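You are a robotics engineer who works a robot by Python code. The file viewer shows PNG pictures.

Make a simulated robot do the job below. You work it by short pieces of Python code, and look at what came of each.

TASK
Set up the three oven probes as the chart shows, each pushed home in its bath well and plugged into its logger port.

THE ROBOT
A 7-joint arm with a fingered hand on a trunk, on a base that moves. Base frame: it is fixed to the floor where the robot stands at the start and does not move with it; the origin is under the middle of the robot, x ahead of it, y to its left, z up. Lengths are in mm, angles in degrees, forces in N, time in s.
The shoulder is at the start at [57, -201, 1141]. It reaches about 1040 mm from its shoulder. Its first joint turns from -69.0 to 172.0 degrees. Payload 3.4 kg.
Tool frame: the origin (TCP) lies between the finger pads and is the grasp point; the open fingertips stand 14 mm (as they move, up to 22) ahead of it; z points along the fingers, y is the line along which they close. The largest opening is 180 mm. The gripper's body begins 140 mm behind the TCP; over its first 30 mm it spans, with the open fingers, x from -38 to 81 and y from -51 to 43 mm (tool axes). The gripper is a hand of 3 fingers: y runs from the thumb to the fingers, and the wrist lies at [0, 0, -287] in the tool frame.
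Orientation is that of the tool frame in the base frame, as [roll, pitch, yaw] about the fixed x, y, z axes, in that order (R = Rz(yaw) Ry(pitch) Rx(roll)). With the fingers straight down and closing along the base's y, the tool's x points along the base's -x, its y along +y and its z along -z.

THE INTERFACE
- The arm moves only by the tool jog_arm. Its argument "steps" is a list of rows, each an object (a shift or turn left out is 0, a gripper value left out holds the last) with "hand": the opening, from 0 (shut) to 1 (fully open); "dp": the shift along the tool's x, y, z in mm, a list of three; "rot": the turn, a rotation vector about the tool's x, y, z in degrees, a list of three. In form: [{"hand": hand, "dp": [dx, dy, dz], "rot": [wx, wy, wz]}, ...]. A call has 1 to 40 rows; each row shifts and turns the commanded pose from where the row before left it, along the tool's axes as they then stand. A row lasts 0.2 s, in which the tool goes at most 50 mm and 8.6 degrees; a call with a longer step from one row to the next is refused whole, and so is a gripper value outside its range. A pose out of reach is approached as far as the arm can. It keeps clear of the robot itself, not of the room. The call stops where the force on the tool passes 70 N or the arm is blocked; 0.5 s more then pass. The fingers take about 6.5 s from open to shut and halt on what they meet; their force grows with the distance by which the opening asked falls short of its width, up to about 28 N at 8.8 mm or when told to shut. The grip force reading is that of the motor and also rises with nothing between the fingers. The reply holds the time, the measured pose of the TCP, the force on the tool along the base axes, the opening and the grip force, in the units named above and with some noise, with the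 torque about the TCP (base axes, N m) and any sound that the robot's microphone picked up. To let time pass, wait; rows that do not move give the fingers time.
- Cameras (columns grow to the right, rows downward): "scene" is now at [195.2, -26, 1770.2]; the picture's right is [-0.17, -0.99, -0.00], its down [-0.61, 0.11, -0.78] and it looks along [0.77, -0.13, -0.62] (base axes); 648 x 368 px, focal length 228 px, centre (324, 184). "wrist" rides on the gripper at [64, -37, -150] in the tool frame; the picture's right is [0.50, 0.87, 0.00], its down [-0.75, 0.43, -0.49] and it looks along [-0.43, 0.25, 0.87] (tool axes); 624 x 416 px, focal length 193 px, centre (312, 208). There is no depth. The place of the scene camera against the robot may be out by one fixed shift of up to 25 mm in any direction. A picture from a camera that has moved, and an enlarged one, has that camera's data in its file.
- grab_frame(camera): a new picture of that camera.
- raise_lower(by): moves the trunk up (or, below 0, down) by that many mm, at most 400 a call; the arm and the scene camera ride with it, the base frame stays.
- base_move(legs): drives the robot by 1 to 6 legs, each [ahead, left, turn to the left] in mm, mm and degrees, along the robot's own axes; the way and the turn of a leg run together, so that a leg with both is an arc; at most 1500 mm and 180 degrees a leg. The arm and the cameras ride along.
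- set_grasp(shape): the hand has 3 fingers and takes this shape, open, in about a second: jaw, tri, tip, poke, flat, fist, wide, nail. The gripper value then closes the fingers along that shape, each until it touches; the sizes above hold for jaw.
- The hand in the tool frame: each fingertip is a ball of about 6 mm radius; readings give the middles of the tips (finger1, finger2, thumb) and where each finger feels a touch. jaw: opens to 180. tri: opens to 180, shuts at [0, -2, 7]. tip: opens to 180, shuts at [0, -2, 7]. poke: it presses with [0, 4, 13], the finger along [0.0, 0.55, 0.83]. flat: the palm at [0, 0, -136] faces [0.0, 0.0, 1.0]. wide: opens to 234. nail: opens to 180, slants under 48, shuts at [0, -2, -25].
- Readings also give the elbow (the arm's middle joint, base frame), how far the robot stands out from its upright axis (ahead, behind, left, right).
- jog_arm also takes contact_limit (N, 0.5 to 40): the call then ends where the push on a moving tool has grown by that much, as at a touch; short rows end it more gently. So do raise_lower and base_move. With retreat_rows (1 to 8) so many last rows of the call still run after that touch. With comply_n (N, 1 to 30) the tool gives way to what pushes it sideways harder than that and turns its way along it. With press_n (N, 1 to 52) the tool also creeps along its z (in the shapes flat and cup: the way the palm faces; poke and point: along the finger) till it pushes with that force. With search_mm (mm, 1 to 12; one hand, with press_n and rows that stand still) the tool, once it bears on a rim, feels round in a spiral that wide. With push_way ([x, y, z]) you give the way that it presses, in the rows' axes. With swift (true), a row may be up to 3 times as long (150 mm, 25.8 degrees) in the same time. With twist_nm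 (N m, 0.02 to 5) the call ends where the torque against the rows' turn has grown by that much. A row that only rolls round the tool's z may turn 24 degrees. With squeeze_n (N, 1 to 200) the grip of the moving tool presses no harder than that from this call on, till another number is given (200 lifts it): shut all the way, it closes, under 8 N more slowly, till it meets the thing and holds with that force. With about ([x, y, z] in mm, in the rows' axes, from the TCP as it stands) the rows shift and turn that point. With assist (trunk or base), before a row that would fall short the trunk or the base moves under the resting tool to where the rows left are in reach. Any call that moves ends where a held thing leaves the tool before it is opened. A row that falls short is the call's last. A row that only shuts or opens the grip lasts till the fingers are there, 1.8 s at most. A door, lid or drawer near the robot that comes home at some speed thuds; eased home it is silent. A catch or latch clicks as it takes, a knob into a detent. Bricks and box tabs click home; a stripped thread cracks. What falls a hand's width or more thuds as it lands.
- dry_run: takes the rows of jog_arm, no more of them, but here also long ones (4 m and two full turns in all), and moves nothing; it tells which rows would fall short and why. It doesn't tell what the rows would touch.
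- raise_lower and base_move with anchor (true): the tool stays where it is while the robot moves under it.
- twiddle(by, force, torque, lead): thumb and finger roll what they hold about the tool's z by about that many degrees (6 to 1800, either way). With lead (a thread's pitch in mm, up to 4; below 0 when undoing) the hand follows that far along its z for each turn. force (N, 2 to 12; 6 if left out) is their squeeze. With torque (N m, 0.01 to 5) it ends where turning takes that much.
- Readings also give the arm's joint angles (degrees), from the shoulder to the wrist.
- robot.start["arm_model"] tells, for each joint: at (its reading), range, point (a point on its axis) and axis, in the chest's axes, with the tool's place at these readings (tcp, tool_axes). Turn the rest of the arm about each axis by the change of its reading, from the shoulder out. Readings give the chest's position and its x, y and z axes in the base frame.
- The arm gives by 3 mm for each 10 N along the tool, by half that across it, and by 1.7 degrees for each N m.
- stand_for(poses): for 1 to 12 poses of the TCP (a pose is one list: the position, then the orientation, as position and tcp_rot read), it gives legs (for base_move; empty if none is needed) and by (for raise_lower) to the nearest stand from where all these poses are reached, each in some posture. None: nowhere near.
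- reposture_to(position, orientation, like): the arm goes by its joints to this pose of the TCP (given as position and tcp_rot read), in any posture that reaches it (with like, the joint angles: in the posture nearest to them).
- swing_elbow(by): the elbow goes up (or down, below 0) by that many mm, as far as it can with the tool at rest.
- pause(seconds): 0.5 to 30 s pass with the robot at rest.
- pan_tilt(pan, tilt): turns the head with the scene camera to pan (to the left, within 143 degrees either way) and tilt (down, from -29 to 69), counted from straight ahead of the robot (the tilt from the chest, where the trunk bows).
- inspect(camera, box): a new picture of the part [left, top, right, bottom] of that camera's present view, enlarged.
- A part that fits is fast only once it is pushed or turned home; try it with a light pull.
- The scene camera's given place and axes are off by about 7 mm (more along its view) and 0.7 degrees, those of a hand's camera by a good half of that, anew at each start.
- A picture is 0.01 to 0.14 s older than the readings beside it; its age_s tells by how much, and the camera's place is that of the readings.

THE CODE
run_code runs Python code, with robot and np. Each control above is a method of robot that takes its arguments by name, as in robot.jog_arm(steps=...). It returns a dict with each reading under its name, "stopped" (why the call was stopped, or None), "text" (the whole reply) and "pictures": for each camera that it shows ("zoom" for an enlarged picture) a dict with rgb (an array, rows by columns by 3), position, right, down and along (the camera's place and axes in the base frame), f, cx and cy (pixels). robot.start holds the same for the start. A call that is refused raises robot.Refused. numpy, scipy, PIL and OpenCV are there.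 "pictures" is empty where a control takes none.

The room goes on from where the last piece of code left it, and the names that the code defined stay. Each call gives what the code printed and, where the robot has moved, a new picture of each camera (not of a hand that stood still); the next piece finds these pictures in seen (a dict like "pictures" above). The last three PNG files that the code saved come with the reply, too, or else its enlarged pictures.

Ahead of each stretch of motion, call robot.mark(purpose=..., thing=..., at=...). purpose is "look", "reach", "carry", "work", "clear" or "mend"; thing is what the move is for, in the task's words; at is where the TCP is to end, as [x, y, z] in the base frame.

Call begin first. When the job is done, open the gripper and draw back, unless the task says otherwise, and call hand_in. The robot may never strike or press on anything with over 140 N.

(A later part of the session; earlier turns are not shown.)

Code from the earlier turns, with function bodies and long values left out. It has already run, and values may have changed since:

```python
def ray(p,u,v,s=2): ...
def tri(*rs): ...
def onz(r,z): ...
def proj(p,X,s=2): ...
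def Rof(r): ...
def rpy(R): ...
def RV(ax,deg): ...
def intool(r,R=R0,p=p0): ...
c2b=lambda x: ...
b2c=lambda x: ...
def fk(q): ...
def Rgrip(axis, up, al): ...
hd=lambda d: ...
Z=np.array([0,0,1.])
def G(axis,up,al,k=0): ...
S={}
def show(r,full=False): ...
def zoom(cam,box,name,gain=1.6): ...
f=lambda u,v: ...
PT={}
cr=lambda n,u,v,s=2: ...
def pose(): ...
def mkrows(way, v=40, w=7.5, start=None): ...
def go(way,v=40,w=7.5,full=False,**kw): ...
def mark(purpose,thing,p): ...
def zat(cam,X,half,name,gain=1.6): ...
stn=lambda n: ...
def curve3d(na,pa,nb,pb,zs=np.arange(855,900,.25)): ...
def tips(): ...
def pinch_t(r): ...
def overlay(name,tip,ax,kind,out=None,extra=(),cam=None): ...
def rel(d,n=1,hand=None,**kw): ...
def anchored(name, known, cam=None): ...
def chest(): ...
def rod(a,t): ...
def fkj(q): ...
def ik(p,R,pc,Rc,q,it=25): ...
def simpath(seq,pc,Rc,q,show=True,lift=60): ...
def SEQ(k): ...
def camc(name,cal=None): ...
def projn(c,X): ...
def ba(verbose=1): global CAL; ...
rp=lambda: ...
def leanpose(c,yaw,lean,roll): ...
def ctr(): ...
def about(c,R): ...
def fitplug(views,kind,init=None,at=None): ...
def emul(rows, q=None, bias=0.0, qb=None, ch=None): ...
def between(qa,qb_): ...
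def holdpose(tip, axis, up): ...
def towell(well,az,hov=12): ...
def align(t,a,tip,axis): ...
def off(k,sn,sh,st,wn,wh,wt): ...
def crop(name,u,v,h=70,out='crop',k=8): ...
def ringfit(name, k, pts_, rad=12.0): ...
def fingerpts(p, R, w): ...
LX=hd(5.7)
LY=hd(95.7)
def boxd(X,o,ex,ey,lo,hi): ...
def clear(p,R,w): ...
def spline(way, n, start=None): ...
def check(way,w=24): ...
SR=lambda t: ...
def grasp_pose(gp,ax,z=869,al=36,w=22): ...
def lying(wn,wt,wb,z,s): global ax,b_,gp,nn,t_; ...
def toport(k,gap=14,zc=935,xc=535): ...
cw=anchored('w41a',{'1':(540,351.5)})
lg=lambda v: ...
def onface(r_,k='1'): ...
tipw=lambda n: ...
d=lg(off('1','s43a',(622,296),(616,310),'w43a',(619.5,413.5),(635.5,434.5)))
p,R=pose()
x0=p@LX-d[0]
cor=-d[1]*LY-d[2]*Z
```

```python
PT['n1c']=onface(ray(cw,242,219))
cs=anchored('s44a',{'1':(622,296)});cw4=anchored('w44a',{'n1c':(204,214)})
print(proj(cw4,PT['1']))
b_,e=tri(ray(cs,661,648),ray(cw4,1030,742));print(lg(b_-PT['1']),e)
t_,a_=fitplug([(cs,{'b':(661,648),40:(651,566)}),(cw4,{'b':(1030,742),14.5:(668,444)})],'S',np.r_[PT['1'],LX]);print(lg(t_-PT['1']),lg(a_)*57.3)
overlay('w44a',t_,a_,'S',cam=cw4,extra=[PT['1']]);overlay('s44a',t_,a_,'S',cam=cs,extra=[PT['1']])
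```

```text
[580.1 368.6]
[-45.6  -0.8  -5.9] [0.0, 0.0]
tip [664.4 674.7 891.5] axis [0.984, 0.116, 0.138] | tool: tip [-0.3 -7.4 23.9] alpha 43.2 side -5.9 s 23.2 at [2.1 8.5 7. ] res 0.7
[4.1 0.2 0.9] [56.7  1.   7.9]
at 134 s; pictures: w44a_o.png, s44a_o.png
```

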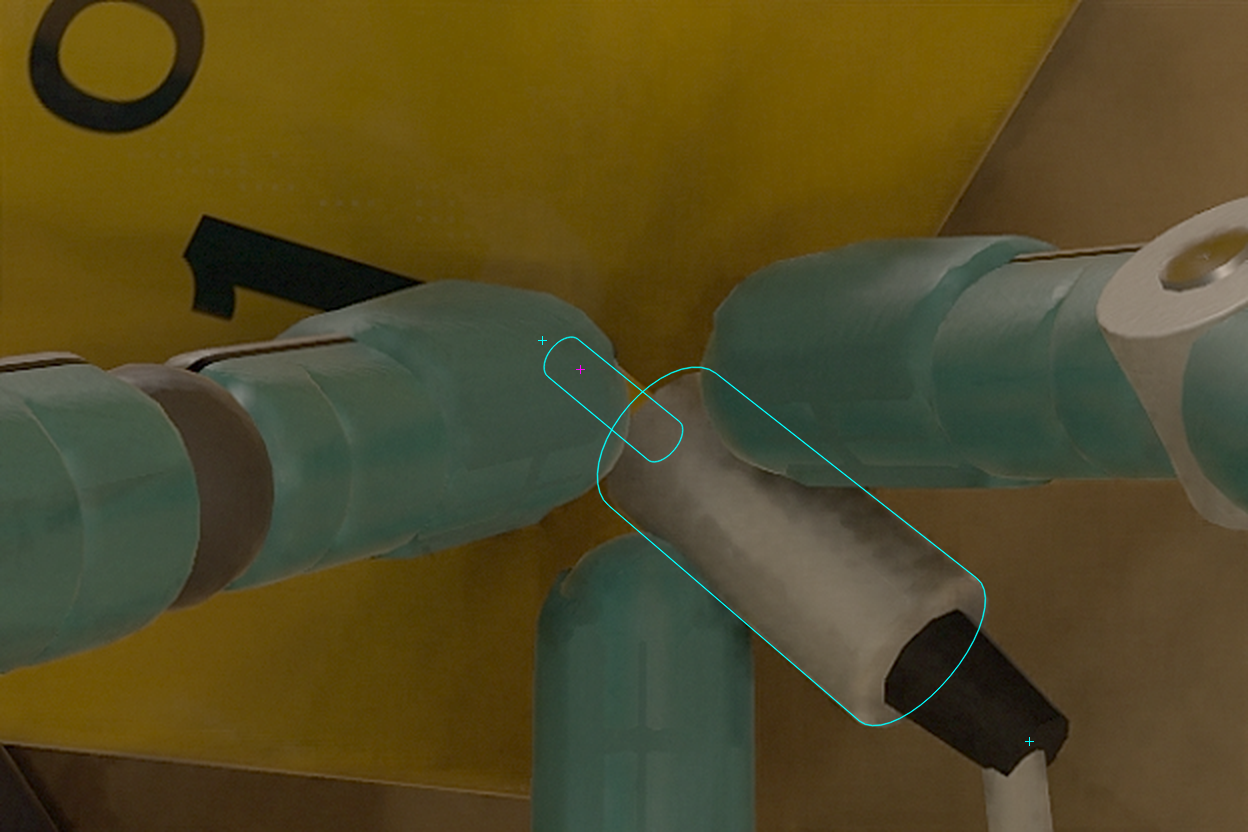

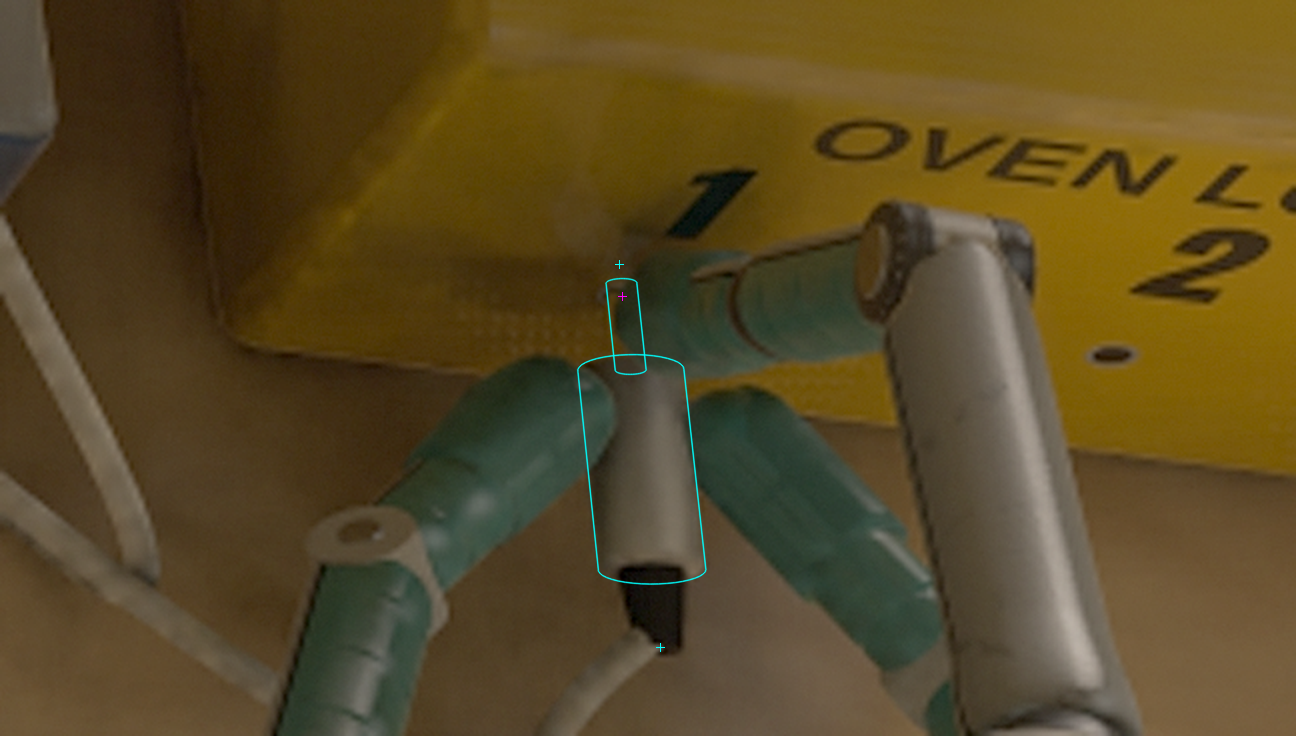

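```python
zat('scene',PT['1']-8*LX,20,'s45a')
zat('wrist',PT['1']-20*LX,60,'w45a')
zoom('scene',[150,60,560,293],'s45b')
print(lg(ctr()-PT['1']), [lg(t-PT['1']) for t in tips()])
```

```text
[-13.9   1.8   4.5] [array([-17.3,  -8.6,   0.1]), array([-16. ,  11.5,   0.4]), array([-9. ,  2. , 11.7])]
at 138 s; pictures: s45a.png, w45a.png, s45b.png
```

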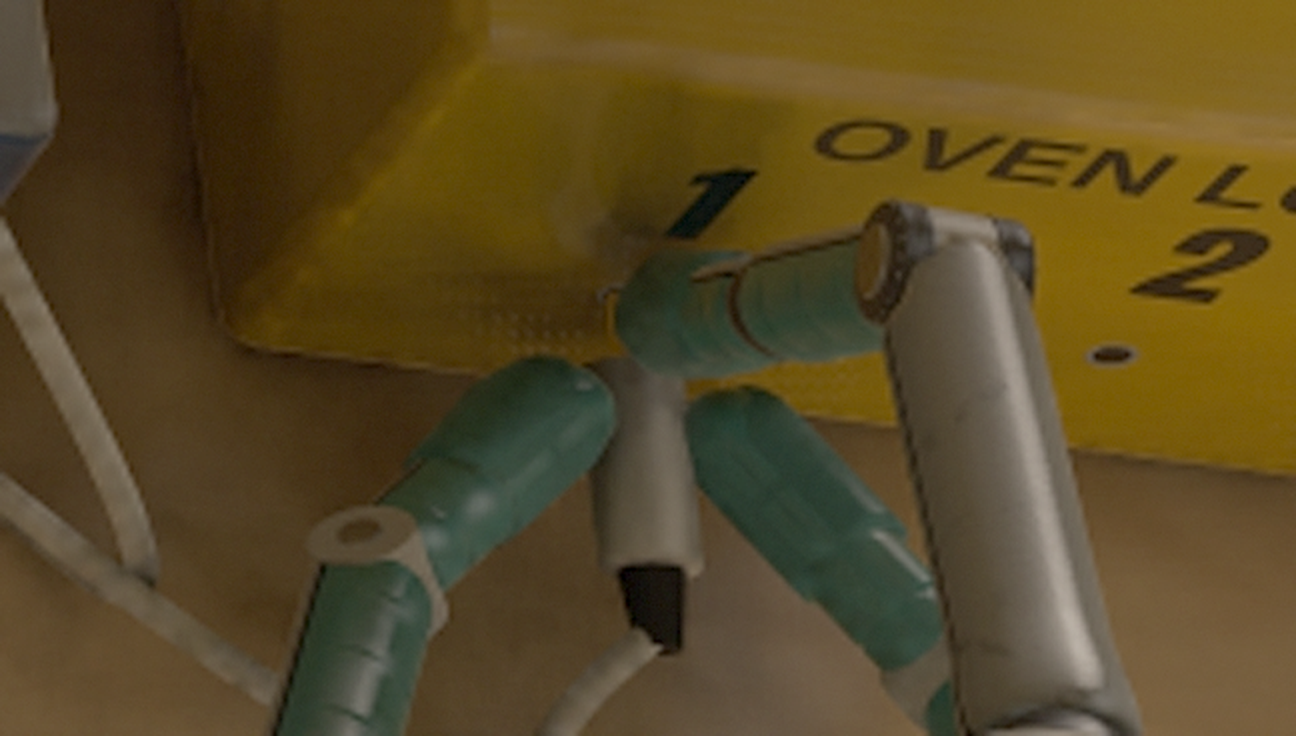

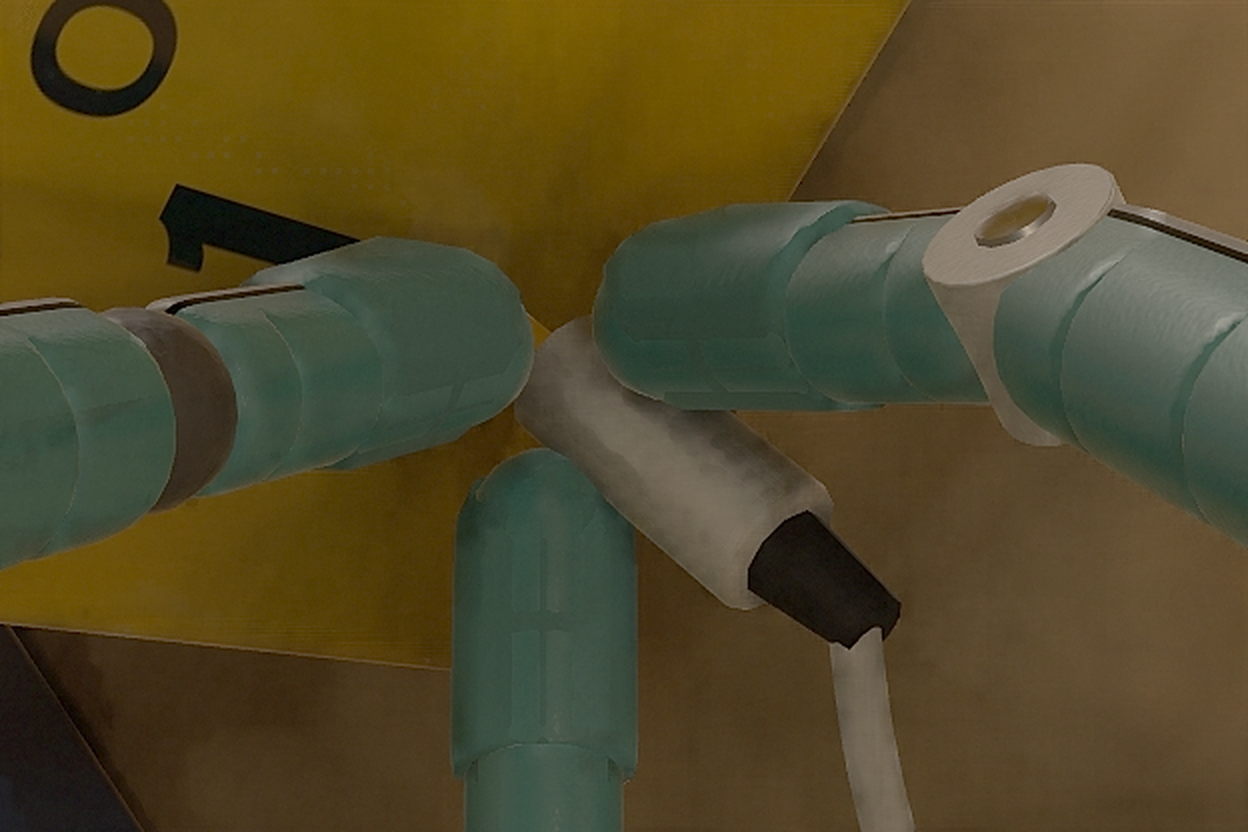

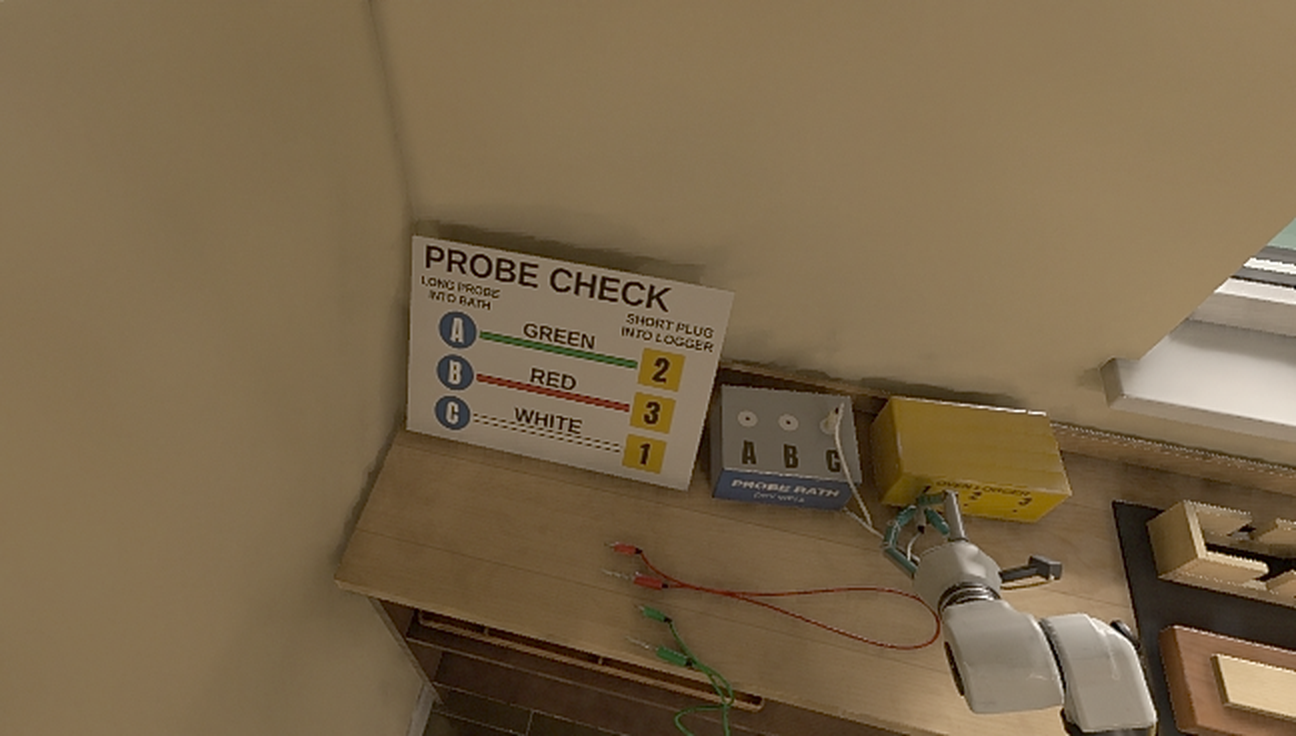

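```python
mark('work','white plug into logger port 1',PT['1']-14*LX)
r=rel(-1.2*LX+[0,0,0.5],1)
r=rel([0,0,2.5],2,still=3)
print(S['fingertips'],S['touch'],lg(ctr()-PT['1']))
zat('scene',PT['1']-8*LX,20,'s46a')
zat('wrist',PT['1']-20*LX,60,'w46a')
```

```text
t 139.1 stop None | pos(c) [640.1 674.6 898.9] F(c) [0.3 0.4 1.4] w 8.9 gf 1.4 q [ -34.   45.   61.  131. -137.   68.   25.]
t 140.3 stop None | pos(c) [640.2 673.3 900.7] F(c) [ 0.3 -0.1 -0.6] w 8.9 gf 1.7 q [ -34.   45.   61.  131. -137.   69.   25.]
[[10.4, 5.5, 7.9], [-10.6, 4.5, 7.1], [-0.2, -8.7, 6.9]] [[4.6, 6.9, 8.5], [-5.9, 5.3, 8.8], None] [-14.5   0.4   6.1]
at 142 s; pictures: scene, wrist, s46a.png, w46a.png
```

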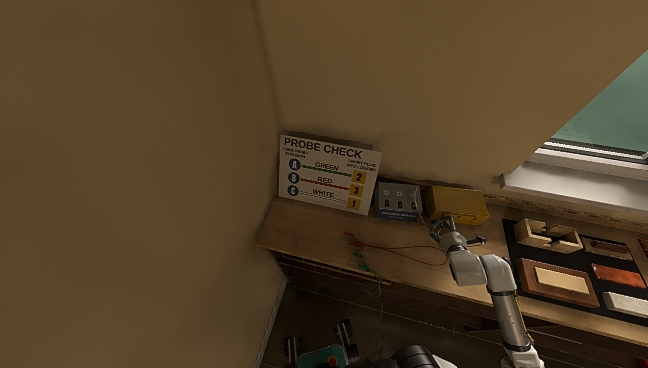

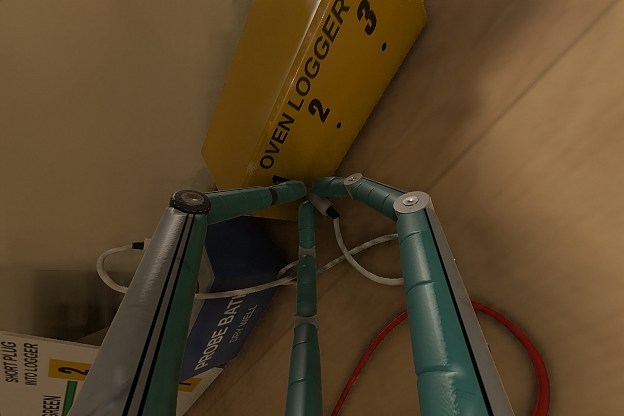

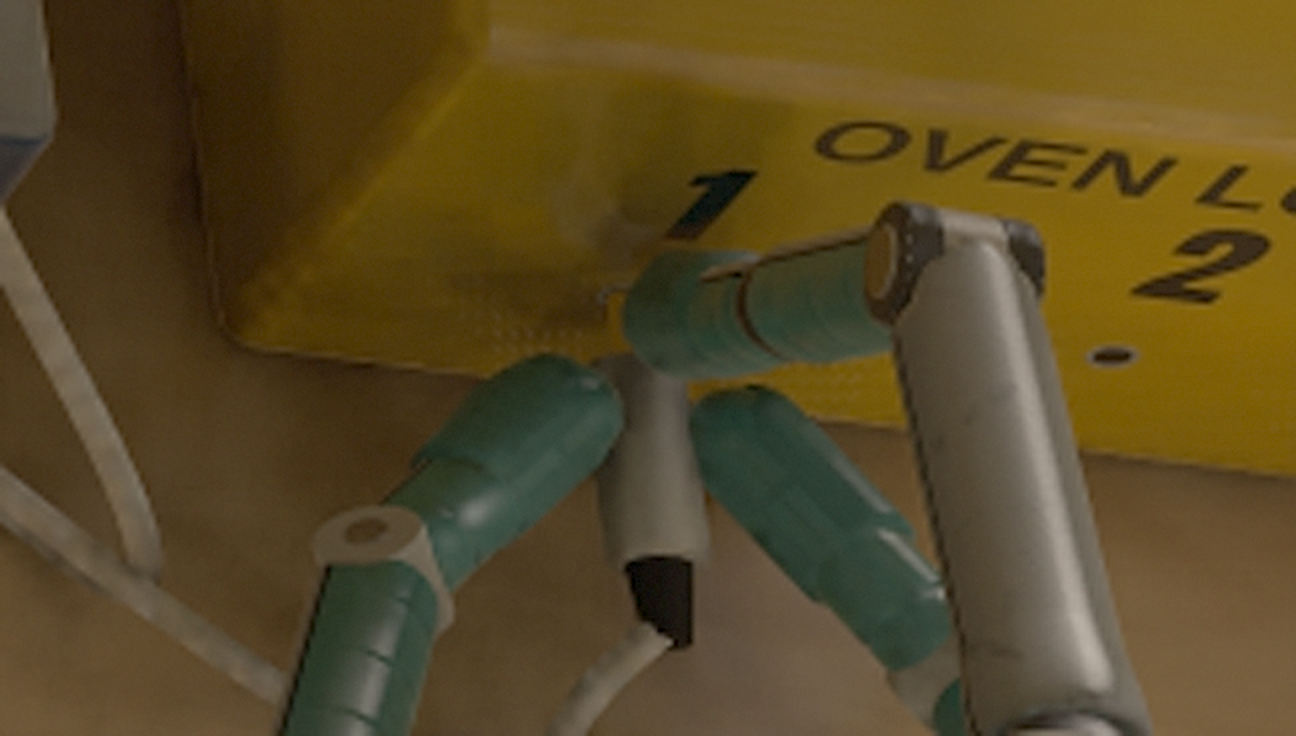

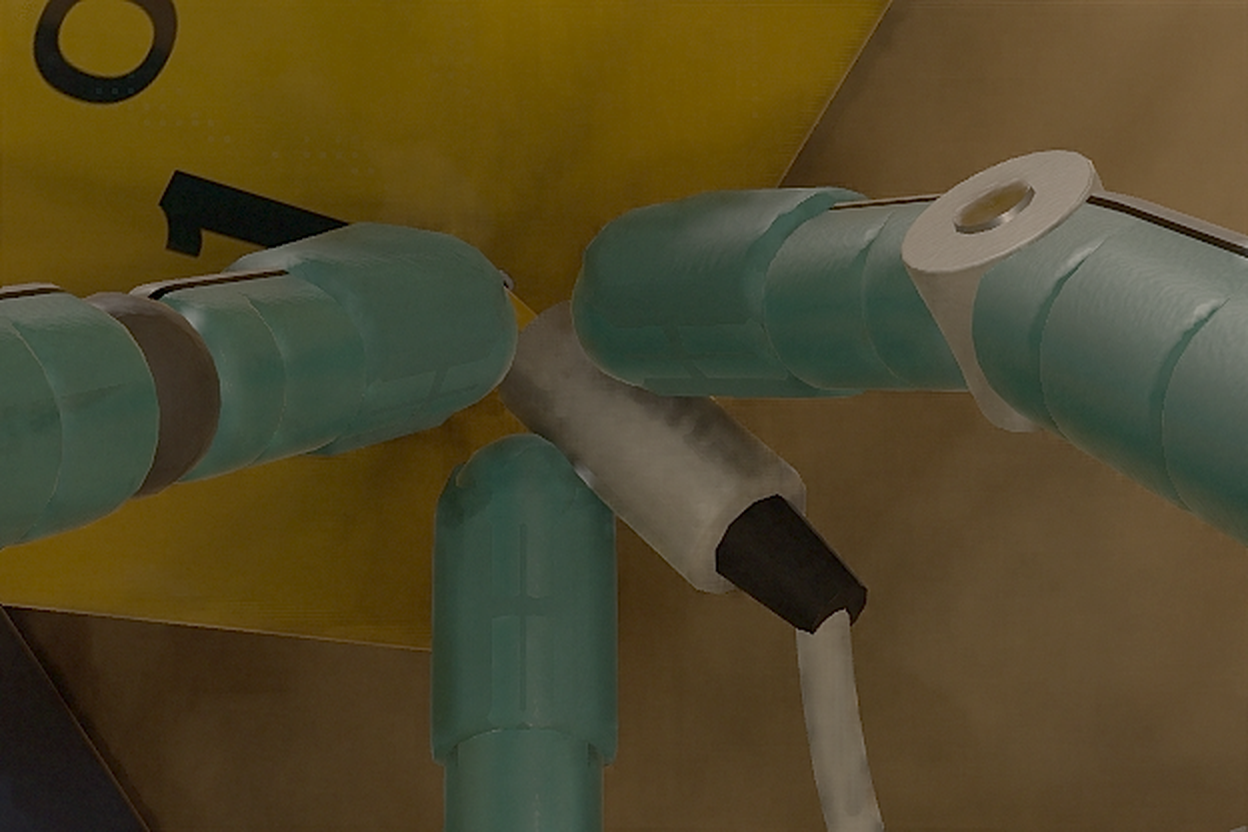

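```python
def tail(sn,sh,su,wn,wa,wu,k='1',ak='n1c'):
    cs=anchored(sn,{k:sh});cw=anchored(wn,{ak:wa});x,e=tri(ray(cs,*su),ray(cw,*wu));return lg(x-PT[k]),e
print(tail('s45a',(622,296),(658,648),'w45a',(177,185),(873,622)))
print(tail('s46a',(622,296),(668,642),'w46a',(176,171),(842,606)))
print(tail('s45a',(622,296),(651,572),'w45a',(177,185),(788,547)))
print(tail('s46a',(622,296),(659,564),'w46a',(176,171),(758,531)))
print({k:PT[k] for k in PT if k[0] in 'n123'})
```

```text
(array([-45.2,  -0.9,  -7. ]), [0.1, 0.1])
(array([-45.7,  -0.8,  -3.8]), [0.0, 0.0])
(array([-35.4,  -1. ,  -6. ]), [0.2, 0.2])
(array([-35.7,  -0.7,  -3.1]), [0.3, 0.3])
{'1': array([660.4, 674.1, 890.6]), '2': array([666.3, 614.6, 890.6]), '3': array([672.2, 555. , 890.6]), 'n1a': array([660.7, 671.3, 906.3]), 'n1b': array([660.3, 675.2, 906.4]), 'n1c': array([660.7, 671.3, 925.3])}
at 142 s; pictures: none, as the robot has not moved
```

```python
p,R=pose()
r=go([(p+[0,0,1.8],R,None,1),(p+[0,0,1.8]+3.5*LX,R,None,3),(p+[0,0,1.8]+3.5*LX,R,None,2)],contact_limit=2)
print(S['fingertips'],S['touch'],lg(ctr()-PT['1']))
zat('scene',PT['1']-8*LX,20,'s47a')
zat('wrist',PT['1']-20*LX,60,'w47a')
```

```text
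t 145.3 stop None | pos(c) [643.5 673.8 903.7] F(c) [-0.9  0.9  1.1] w 7.3 gf 1.7 q [ -34.   46.   61.  131. -137.   69.   25.]
[[8.5, 4.9, 7.8], [-8.4, 4.5, 7.8], [-0.2, -8.7, 6.9]] [[5.6, 6.9, 11.9], [-5.4, 7.1, 14.3], None] [-11.1   0.6   9.1]
at 147 s; pictures: scene, wrist, s47a.png, w47a.png
```

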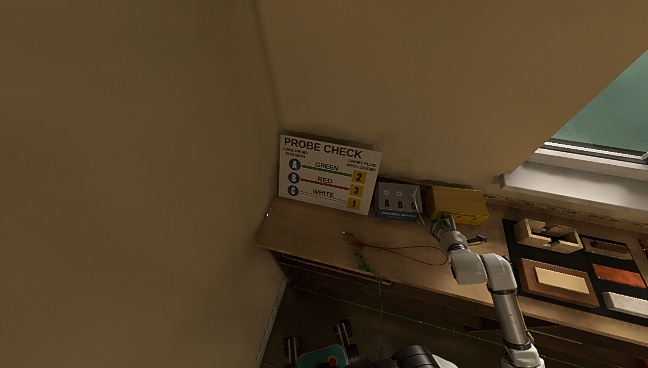

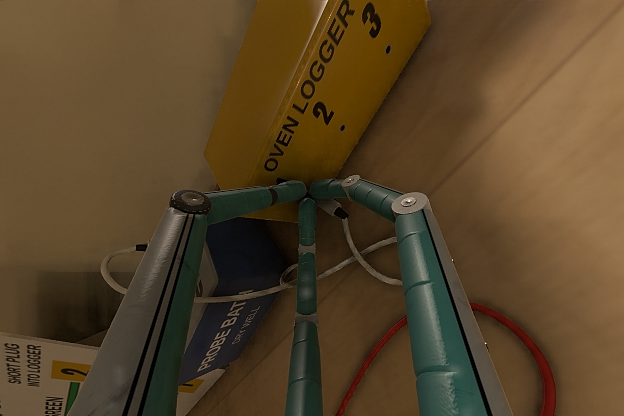

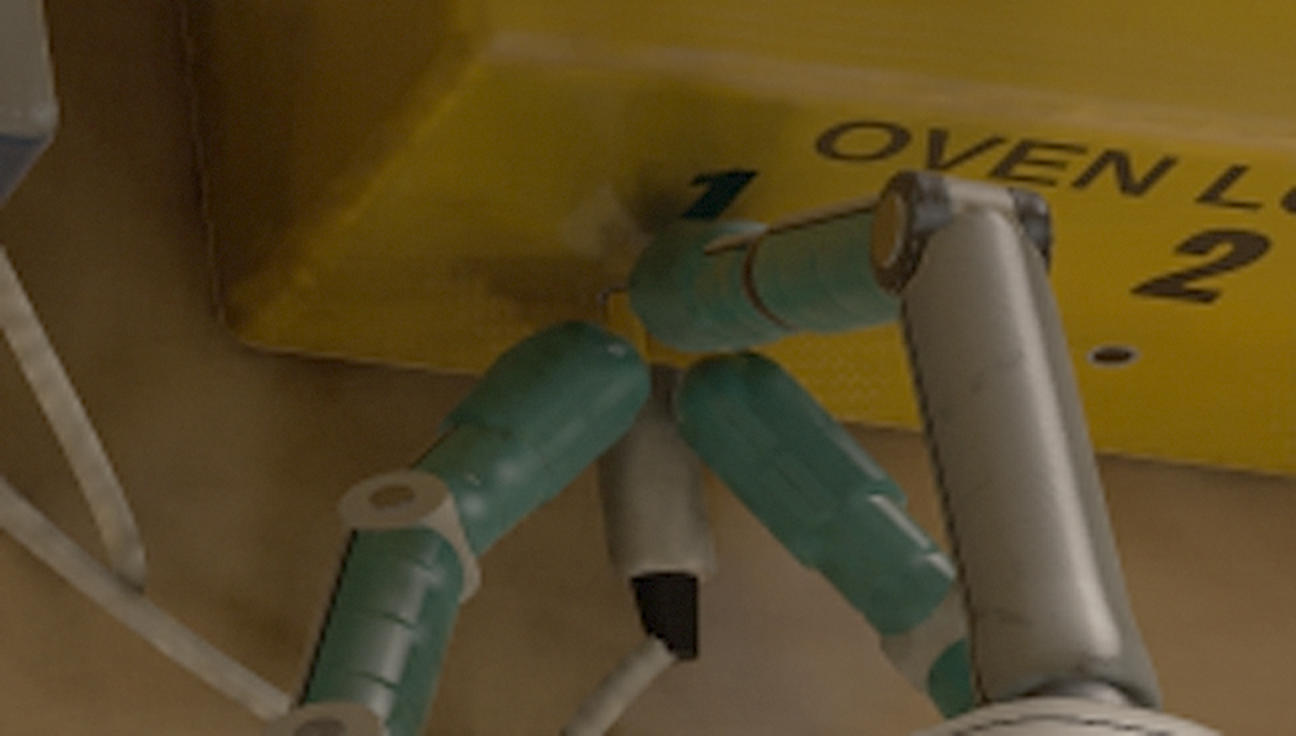

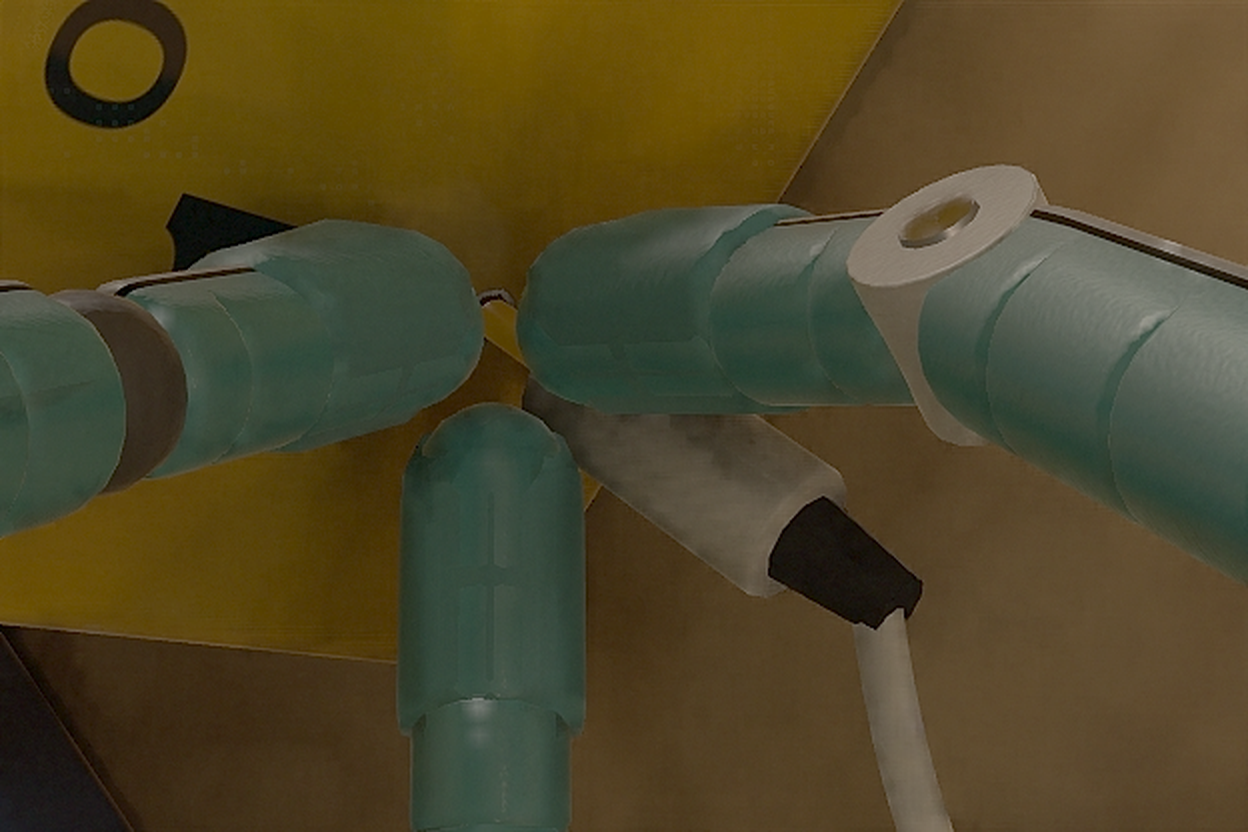

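```python
b1=tail('s47a',(622,296),(673,654),'w47a',(185,194),(898,605));b2=tail('s47a',(622,296),(665,578),'w47a',(185,194),(808,533))
print(b1,b2)
p,R=pose()
for al in (8,12,15,20):
    Rn=G(LX,Z,al,0);c=PT['1']-44*LX-1.5*LY+[0,0,-5];pn=about(c,Rn)
    print(al,pn,clear(pn,Rn,22));check([(pn,Rn,22)])
```

```text
(array([-45.2,  -3.2,  -8.3]), [0.2, 0.2]) (array([-35.6,  -3. ,  -7. ]), [0.3, 0.3])
8 [609.9 667.6 886.6] {'chart': np.float64(259.9), 'bath': np.float64(68.6), 'logger': np.float64(33.6), 'top': np.float64(-1.4)}
4 rows {'chart': 259.7, 'bath': 67.9, 'logger': 33.4, 'top': -1.4} (array([ -45.,   24.,   53.,  127., -139.,   15.,   11.]), 92, array([-23., 549., 916.]), np.float64(0.0)) every row is in reach
12 [610.  667.6 887.1] {'chart': np.float64(261.0), 'bath': np.float64(69.0), 'logger': np.float64(32.4), 'top': np.float64(4.9)}
3 rows {'chart': 260.6, 'bath': 68.3, 'logger': 32.2, 'top': 4.4} (array([ -45.,   25.,   56.,  129., -136.,   22.,   10.]), 105, array([-17., 545., 918.]), np.float64(0.0)) every row is in reach
15 [610.  667.6 887.4] {'chart': np.float64(261.6), 'bath': np.float64(69.3), 'logger': np.float64(31.5), 'top': np.float64(6.5)}
3 rows {'chart': 261.2, 'bath': 68.6, 'logger': 31.3, 'top': 6.0} (array([ -44.,   26.,   57.,  129., -134.,   27.,   10.]), 117, array([-11., 542., 918.]), np.float64(0.0)) every row is in reach
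20 [610.2 667.6 888. ] {'chart': np.float64(262.5), 'bath': np.float64(69.7), 'logger': np.float64(30.1), 'top': np.float64(9.4)}
2 rows {'chart': 262.0, 'bath': 69.0, 'logger': 29.8, 'top': 8.9} (array([ -43.,   28.,   60.,  130., -132.,   36.,   10.]), 136, array([  3., 535., 919.]), np.float64(0.0)) every row is in reach
at 150 s; pictures: scene, wrist
```

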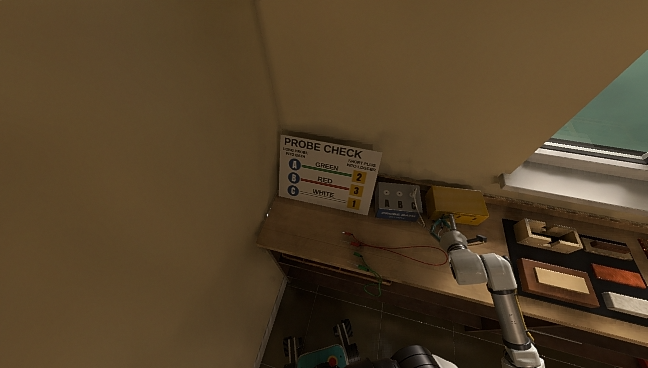

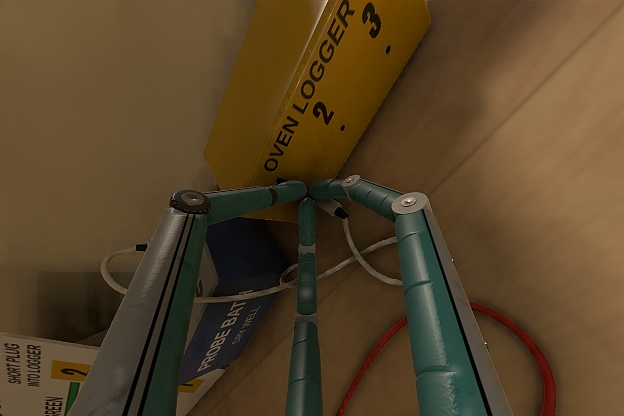

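```python
FO=2*LX+1.8*LY-1*Z   # port as the hand finds it
def atport(k,x,y,z,al,tilt=0):
    Rn=G(LX,Z,al,0);return about(PT[k]+FO+x*LX+y*LY+z*Z,Rn),Rn
p,R=pose()
pe,Re=atport('1',-29.5,-2.2,-5,13)
pm,Rm=atport('1',-27,-2.2,6,22)
way=[(p+2*Z-1*LX,R,20,2),(pm,Rm,25,2),(pe,Re,25,2)]
check(way)
mark('mend','white plug',pe)
r=go(way)
print(S['fingertips'],S['touch'],lg(ctr()-PT['1']-FO))
zat('scene',PT['1']-8*LX,20,'s48a')
zat('wrist',PT['1']-20*LX,60,'w48a')
```

```text
6 rows {'chart': 244.5, 'bath': 47.7, 'logger': -6.3, 'top': 3.9} (array([ -40.,   26.,   55.,  127., -135.,   26.,    7.]), 101, array([  2., 550., 901.]), np.float64(0.0)) every row is in reach
t 153.7 stop None | pos(c) [626.1 670.6 886.1] F(c) [0.  0.4 1.7] w 27.5 gf 0.0 q [ -40.   26.   55.  127. -135.   26.    6.]
[[16.8, 9.7, 6.3], [-16.0, 8.6, 7.2], [0.2, -17.9, 6.7]] [[5.6, 6.9, 11.9], [-5.4, 7.1, 14.3], None] [-29.6  -1.9  -5.1]
at 154 s; pictures: scene, wrist, s48a.png, w48a.png
```

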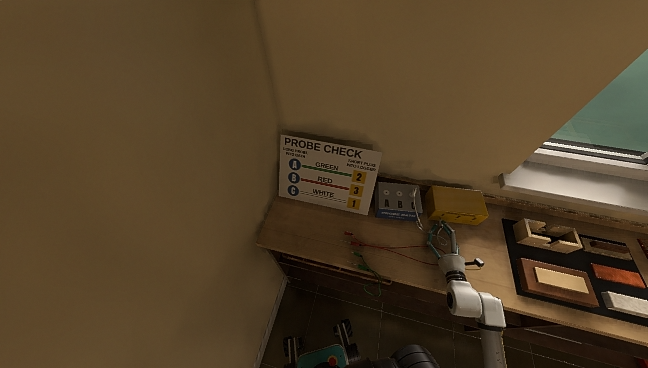

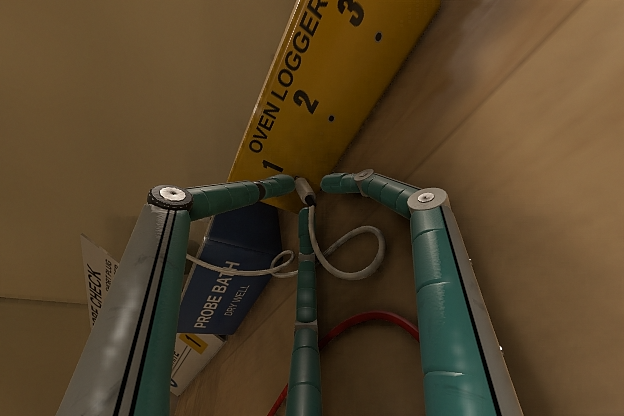

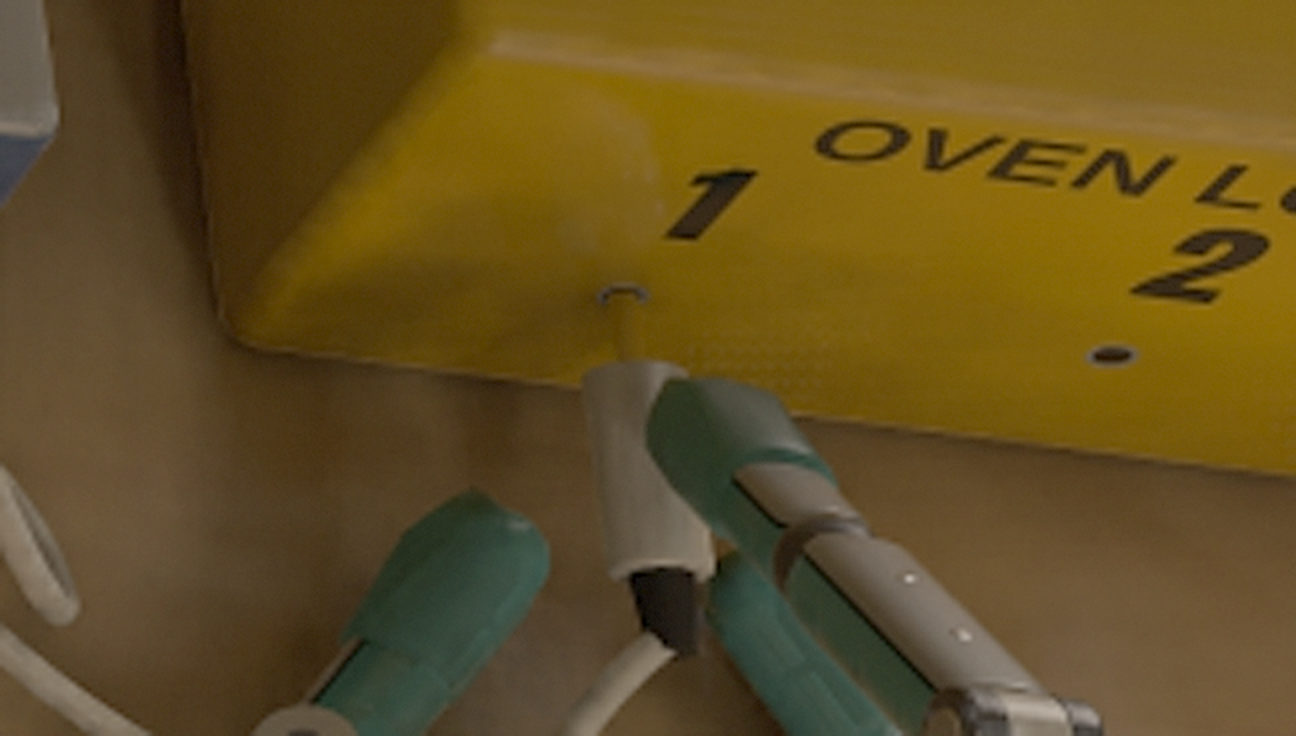

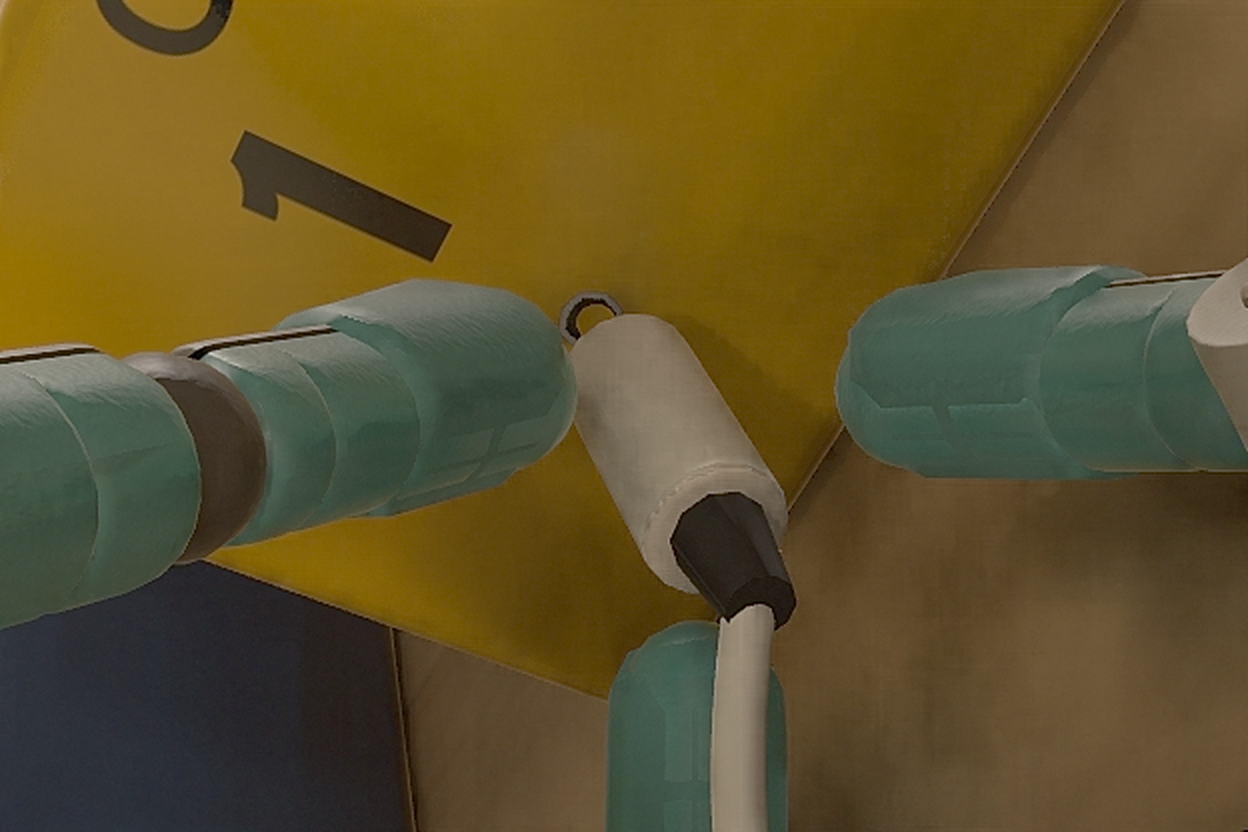

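```python
cw=camc('w48a');cs=camc('s48a')
x,e=tri(ray(cs,622,296),ray(cw,591,322));print('port live',lg(x-PT['1']),e)
PT['1L']=x
cs=anchored('s48a',{'1L':(622,296)});cw=anchored('w48a',{'1L':(591,322)})
t_,a_=fitplug([(cs,{4.4:(622,297),40:(664,573),'b':(672,649)}),(cw,{4.4:(593,324),40:(716,534),'b':(758,607)})],'S')
print(lg(t_-x),lg(a_),lg(ctr()-x))
```

```text
port live [ 2.2  1.7 -1. ] [0.3, 0.3]
tip [666.  676.4 890.2] axis [0.98, 0.138, 0.141] | tool: tip [ -1.9 -12.8  38.4] alpha 20.7 side -2.3 s 33.6 at [-0.5 -0.9  7. ] res 1.1
[3.6 0.1 0.6] [1.  0.  0.1] [-29.8  -1.8  -5. ]
at 154 s; pictures: none, as the robot has not moved
```

```python
p,R=pose()
mark('reach','white plug',p+Z)
r=go([(p+1.2*Z,R,0,2),(p+1.2*Z,R,0,1)],squeeze_n=6)
print(S['fingertips'],S['touch'],lg(ctr()-PT['1']-FO))
```

```text
t 155.2 stop None | pos(c) [626.9 671.  886. ] F(c) [0.3 0.4 1.5] w 7.0 gf 6.2 q [ -40.   26.   55.  127. -135.   26.    6.]
[[9.2, 5.3, 7.7], [-9.4, 4.6, 8.9], [-0.1, -9.6, 6.9]] [[5.4, 4.2, 7.0], [-4.4, 3.6, 6.7], [-0.2, -5.1, 8.1]] [-28.8  -1.6  -5.2]
at 155 s; pictures: scene, wrist
```

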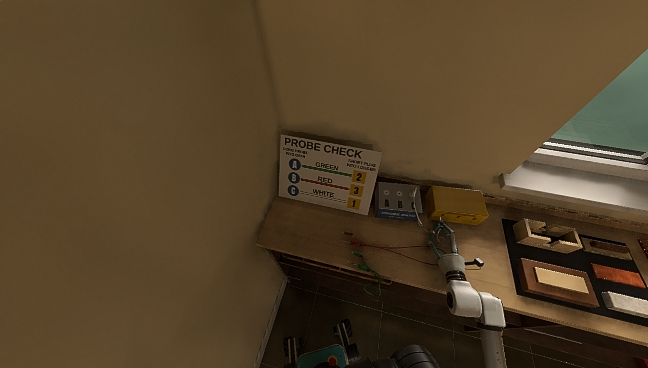

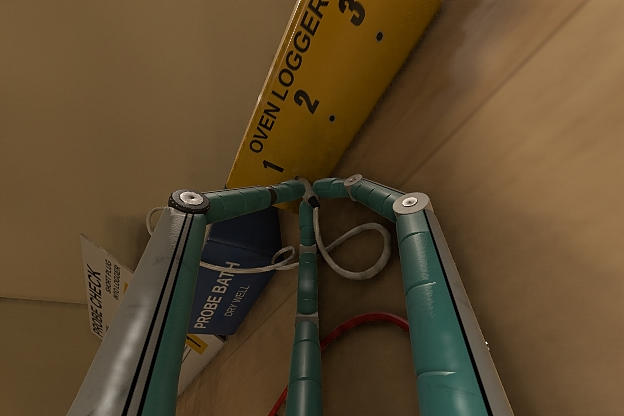

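```python
pe,Re=atport('1',-28.3,0,-0.5,13)
mark('work','white plug into logger port 1',pe)
r=go([(pe,Re,None,2),(pe,Re,None,2)],squeeze_n=10)
print(S['fingertips'],S['touch'],lg(ctr()-PT['1']-FO))
zat('scene',PT['1']-8*LX,20,'s49a')
zat('wrist',PT['1']-20*LX,50,'w49a')
```

```text
t 156.1 stop None | pos(c) [626.5 671.7 890.5] F(c) [-1.2 -1.2 -1. ] w 6.4 gf 9.9 q [ -40.   26.   56.  128. -134.   27.    7.]
[[9.0, 5.4, 7.8], [-9.4, 4.6, 8.9], [0.1, -8.5, 6.5]] [[5.9, 3.9, 7.3], [-4.9, 4.1, 7.1], [0.2, -4.8, 8.0]] [-29.2  -0.8  -0.7]
at 156 s; pictures: scene, wrist, s49a.png, w49a.png
```

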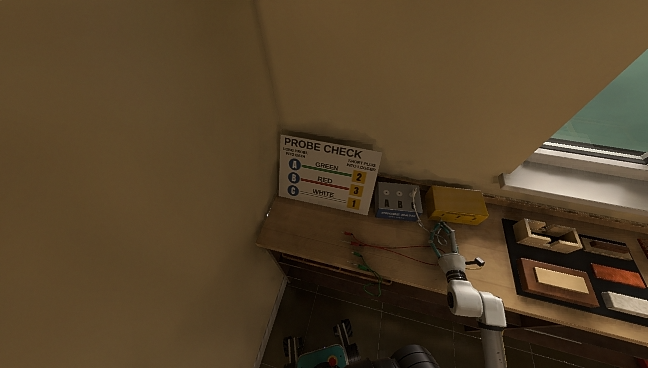

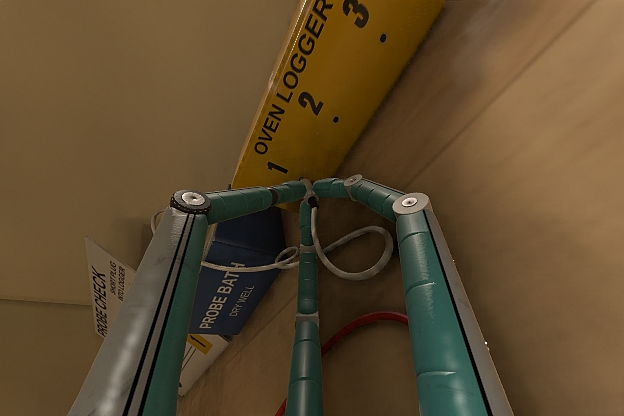

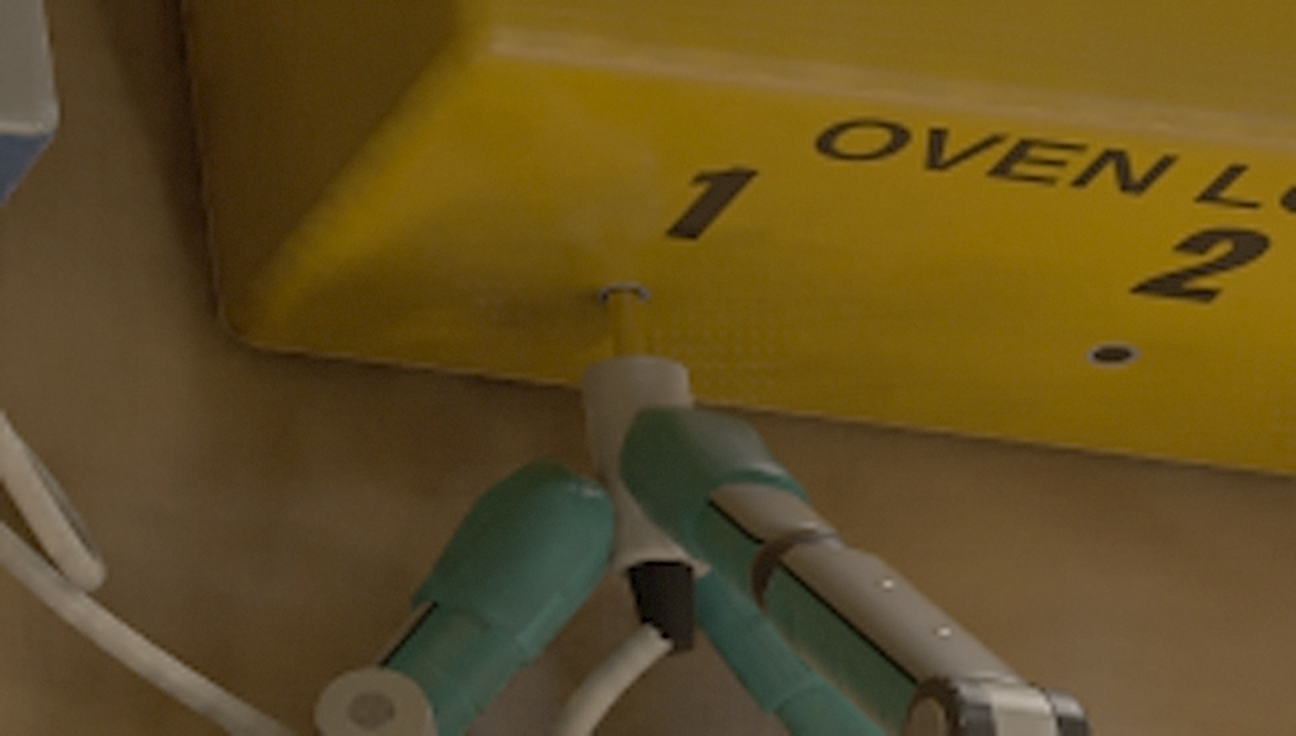

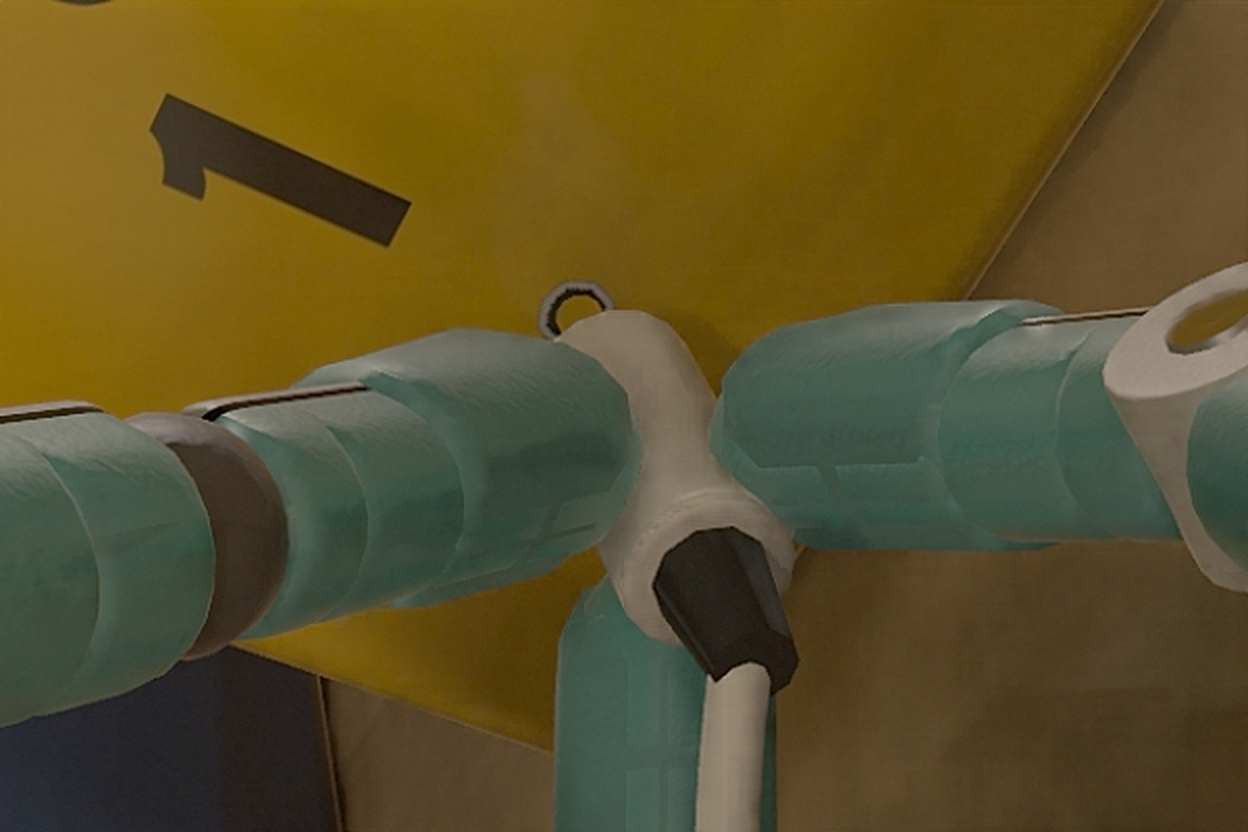

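```python
cs=anchored('s49a',{'1L':(623,296)});cw=anchored('w49a',{'1L':(577,317)})
t_,a_=fitplug([(cs,{3.8:(623,296),40:(660,566),'b':(669,643)}),(cw,{3.8:(579,319),40:(708,576),'b':(754,668)})],'S')
print(lg(t_-x),lg(a_)*57.3,lg(ctr()-x))
```

```text
tip [665.9 676.4 889.9] axis [0.99, 0.109, 0.092] | tool: tip [-0.8 -8.3 38.8] alpha 18.3 side -0.7 s 33.5 at [-0.4  2.2  7. ] res 1.1
[3.5 0.  0.3] [57.1  0.6  5.3] [-29.3  -0.7  -0.7]
at 156 s; pictures: none, as the robot has not moved
```

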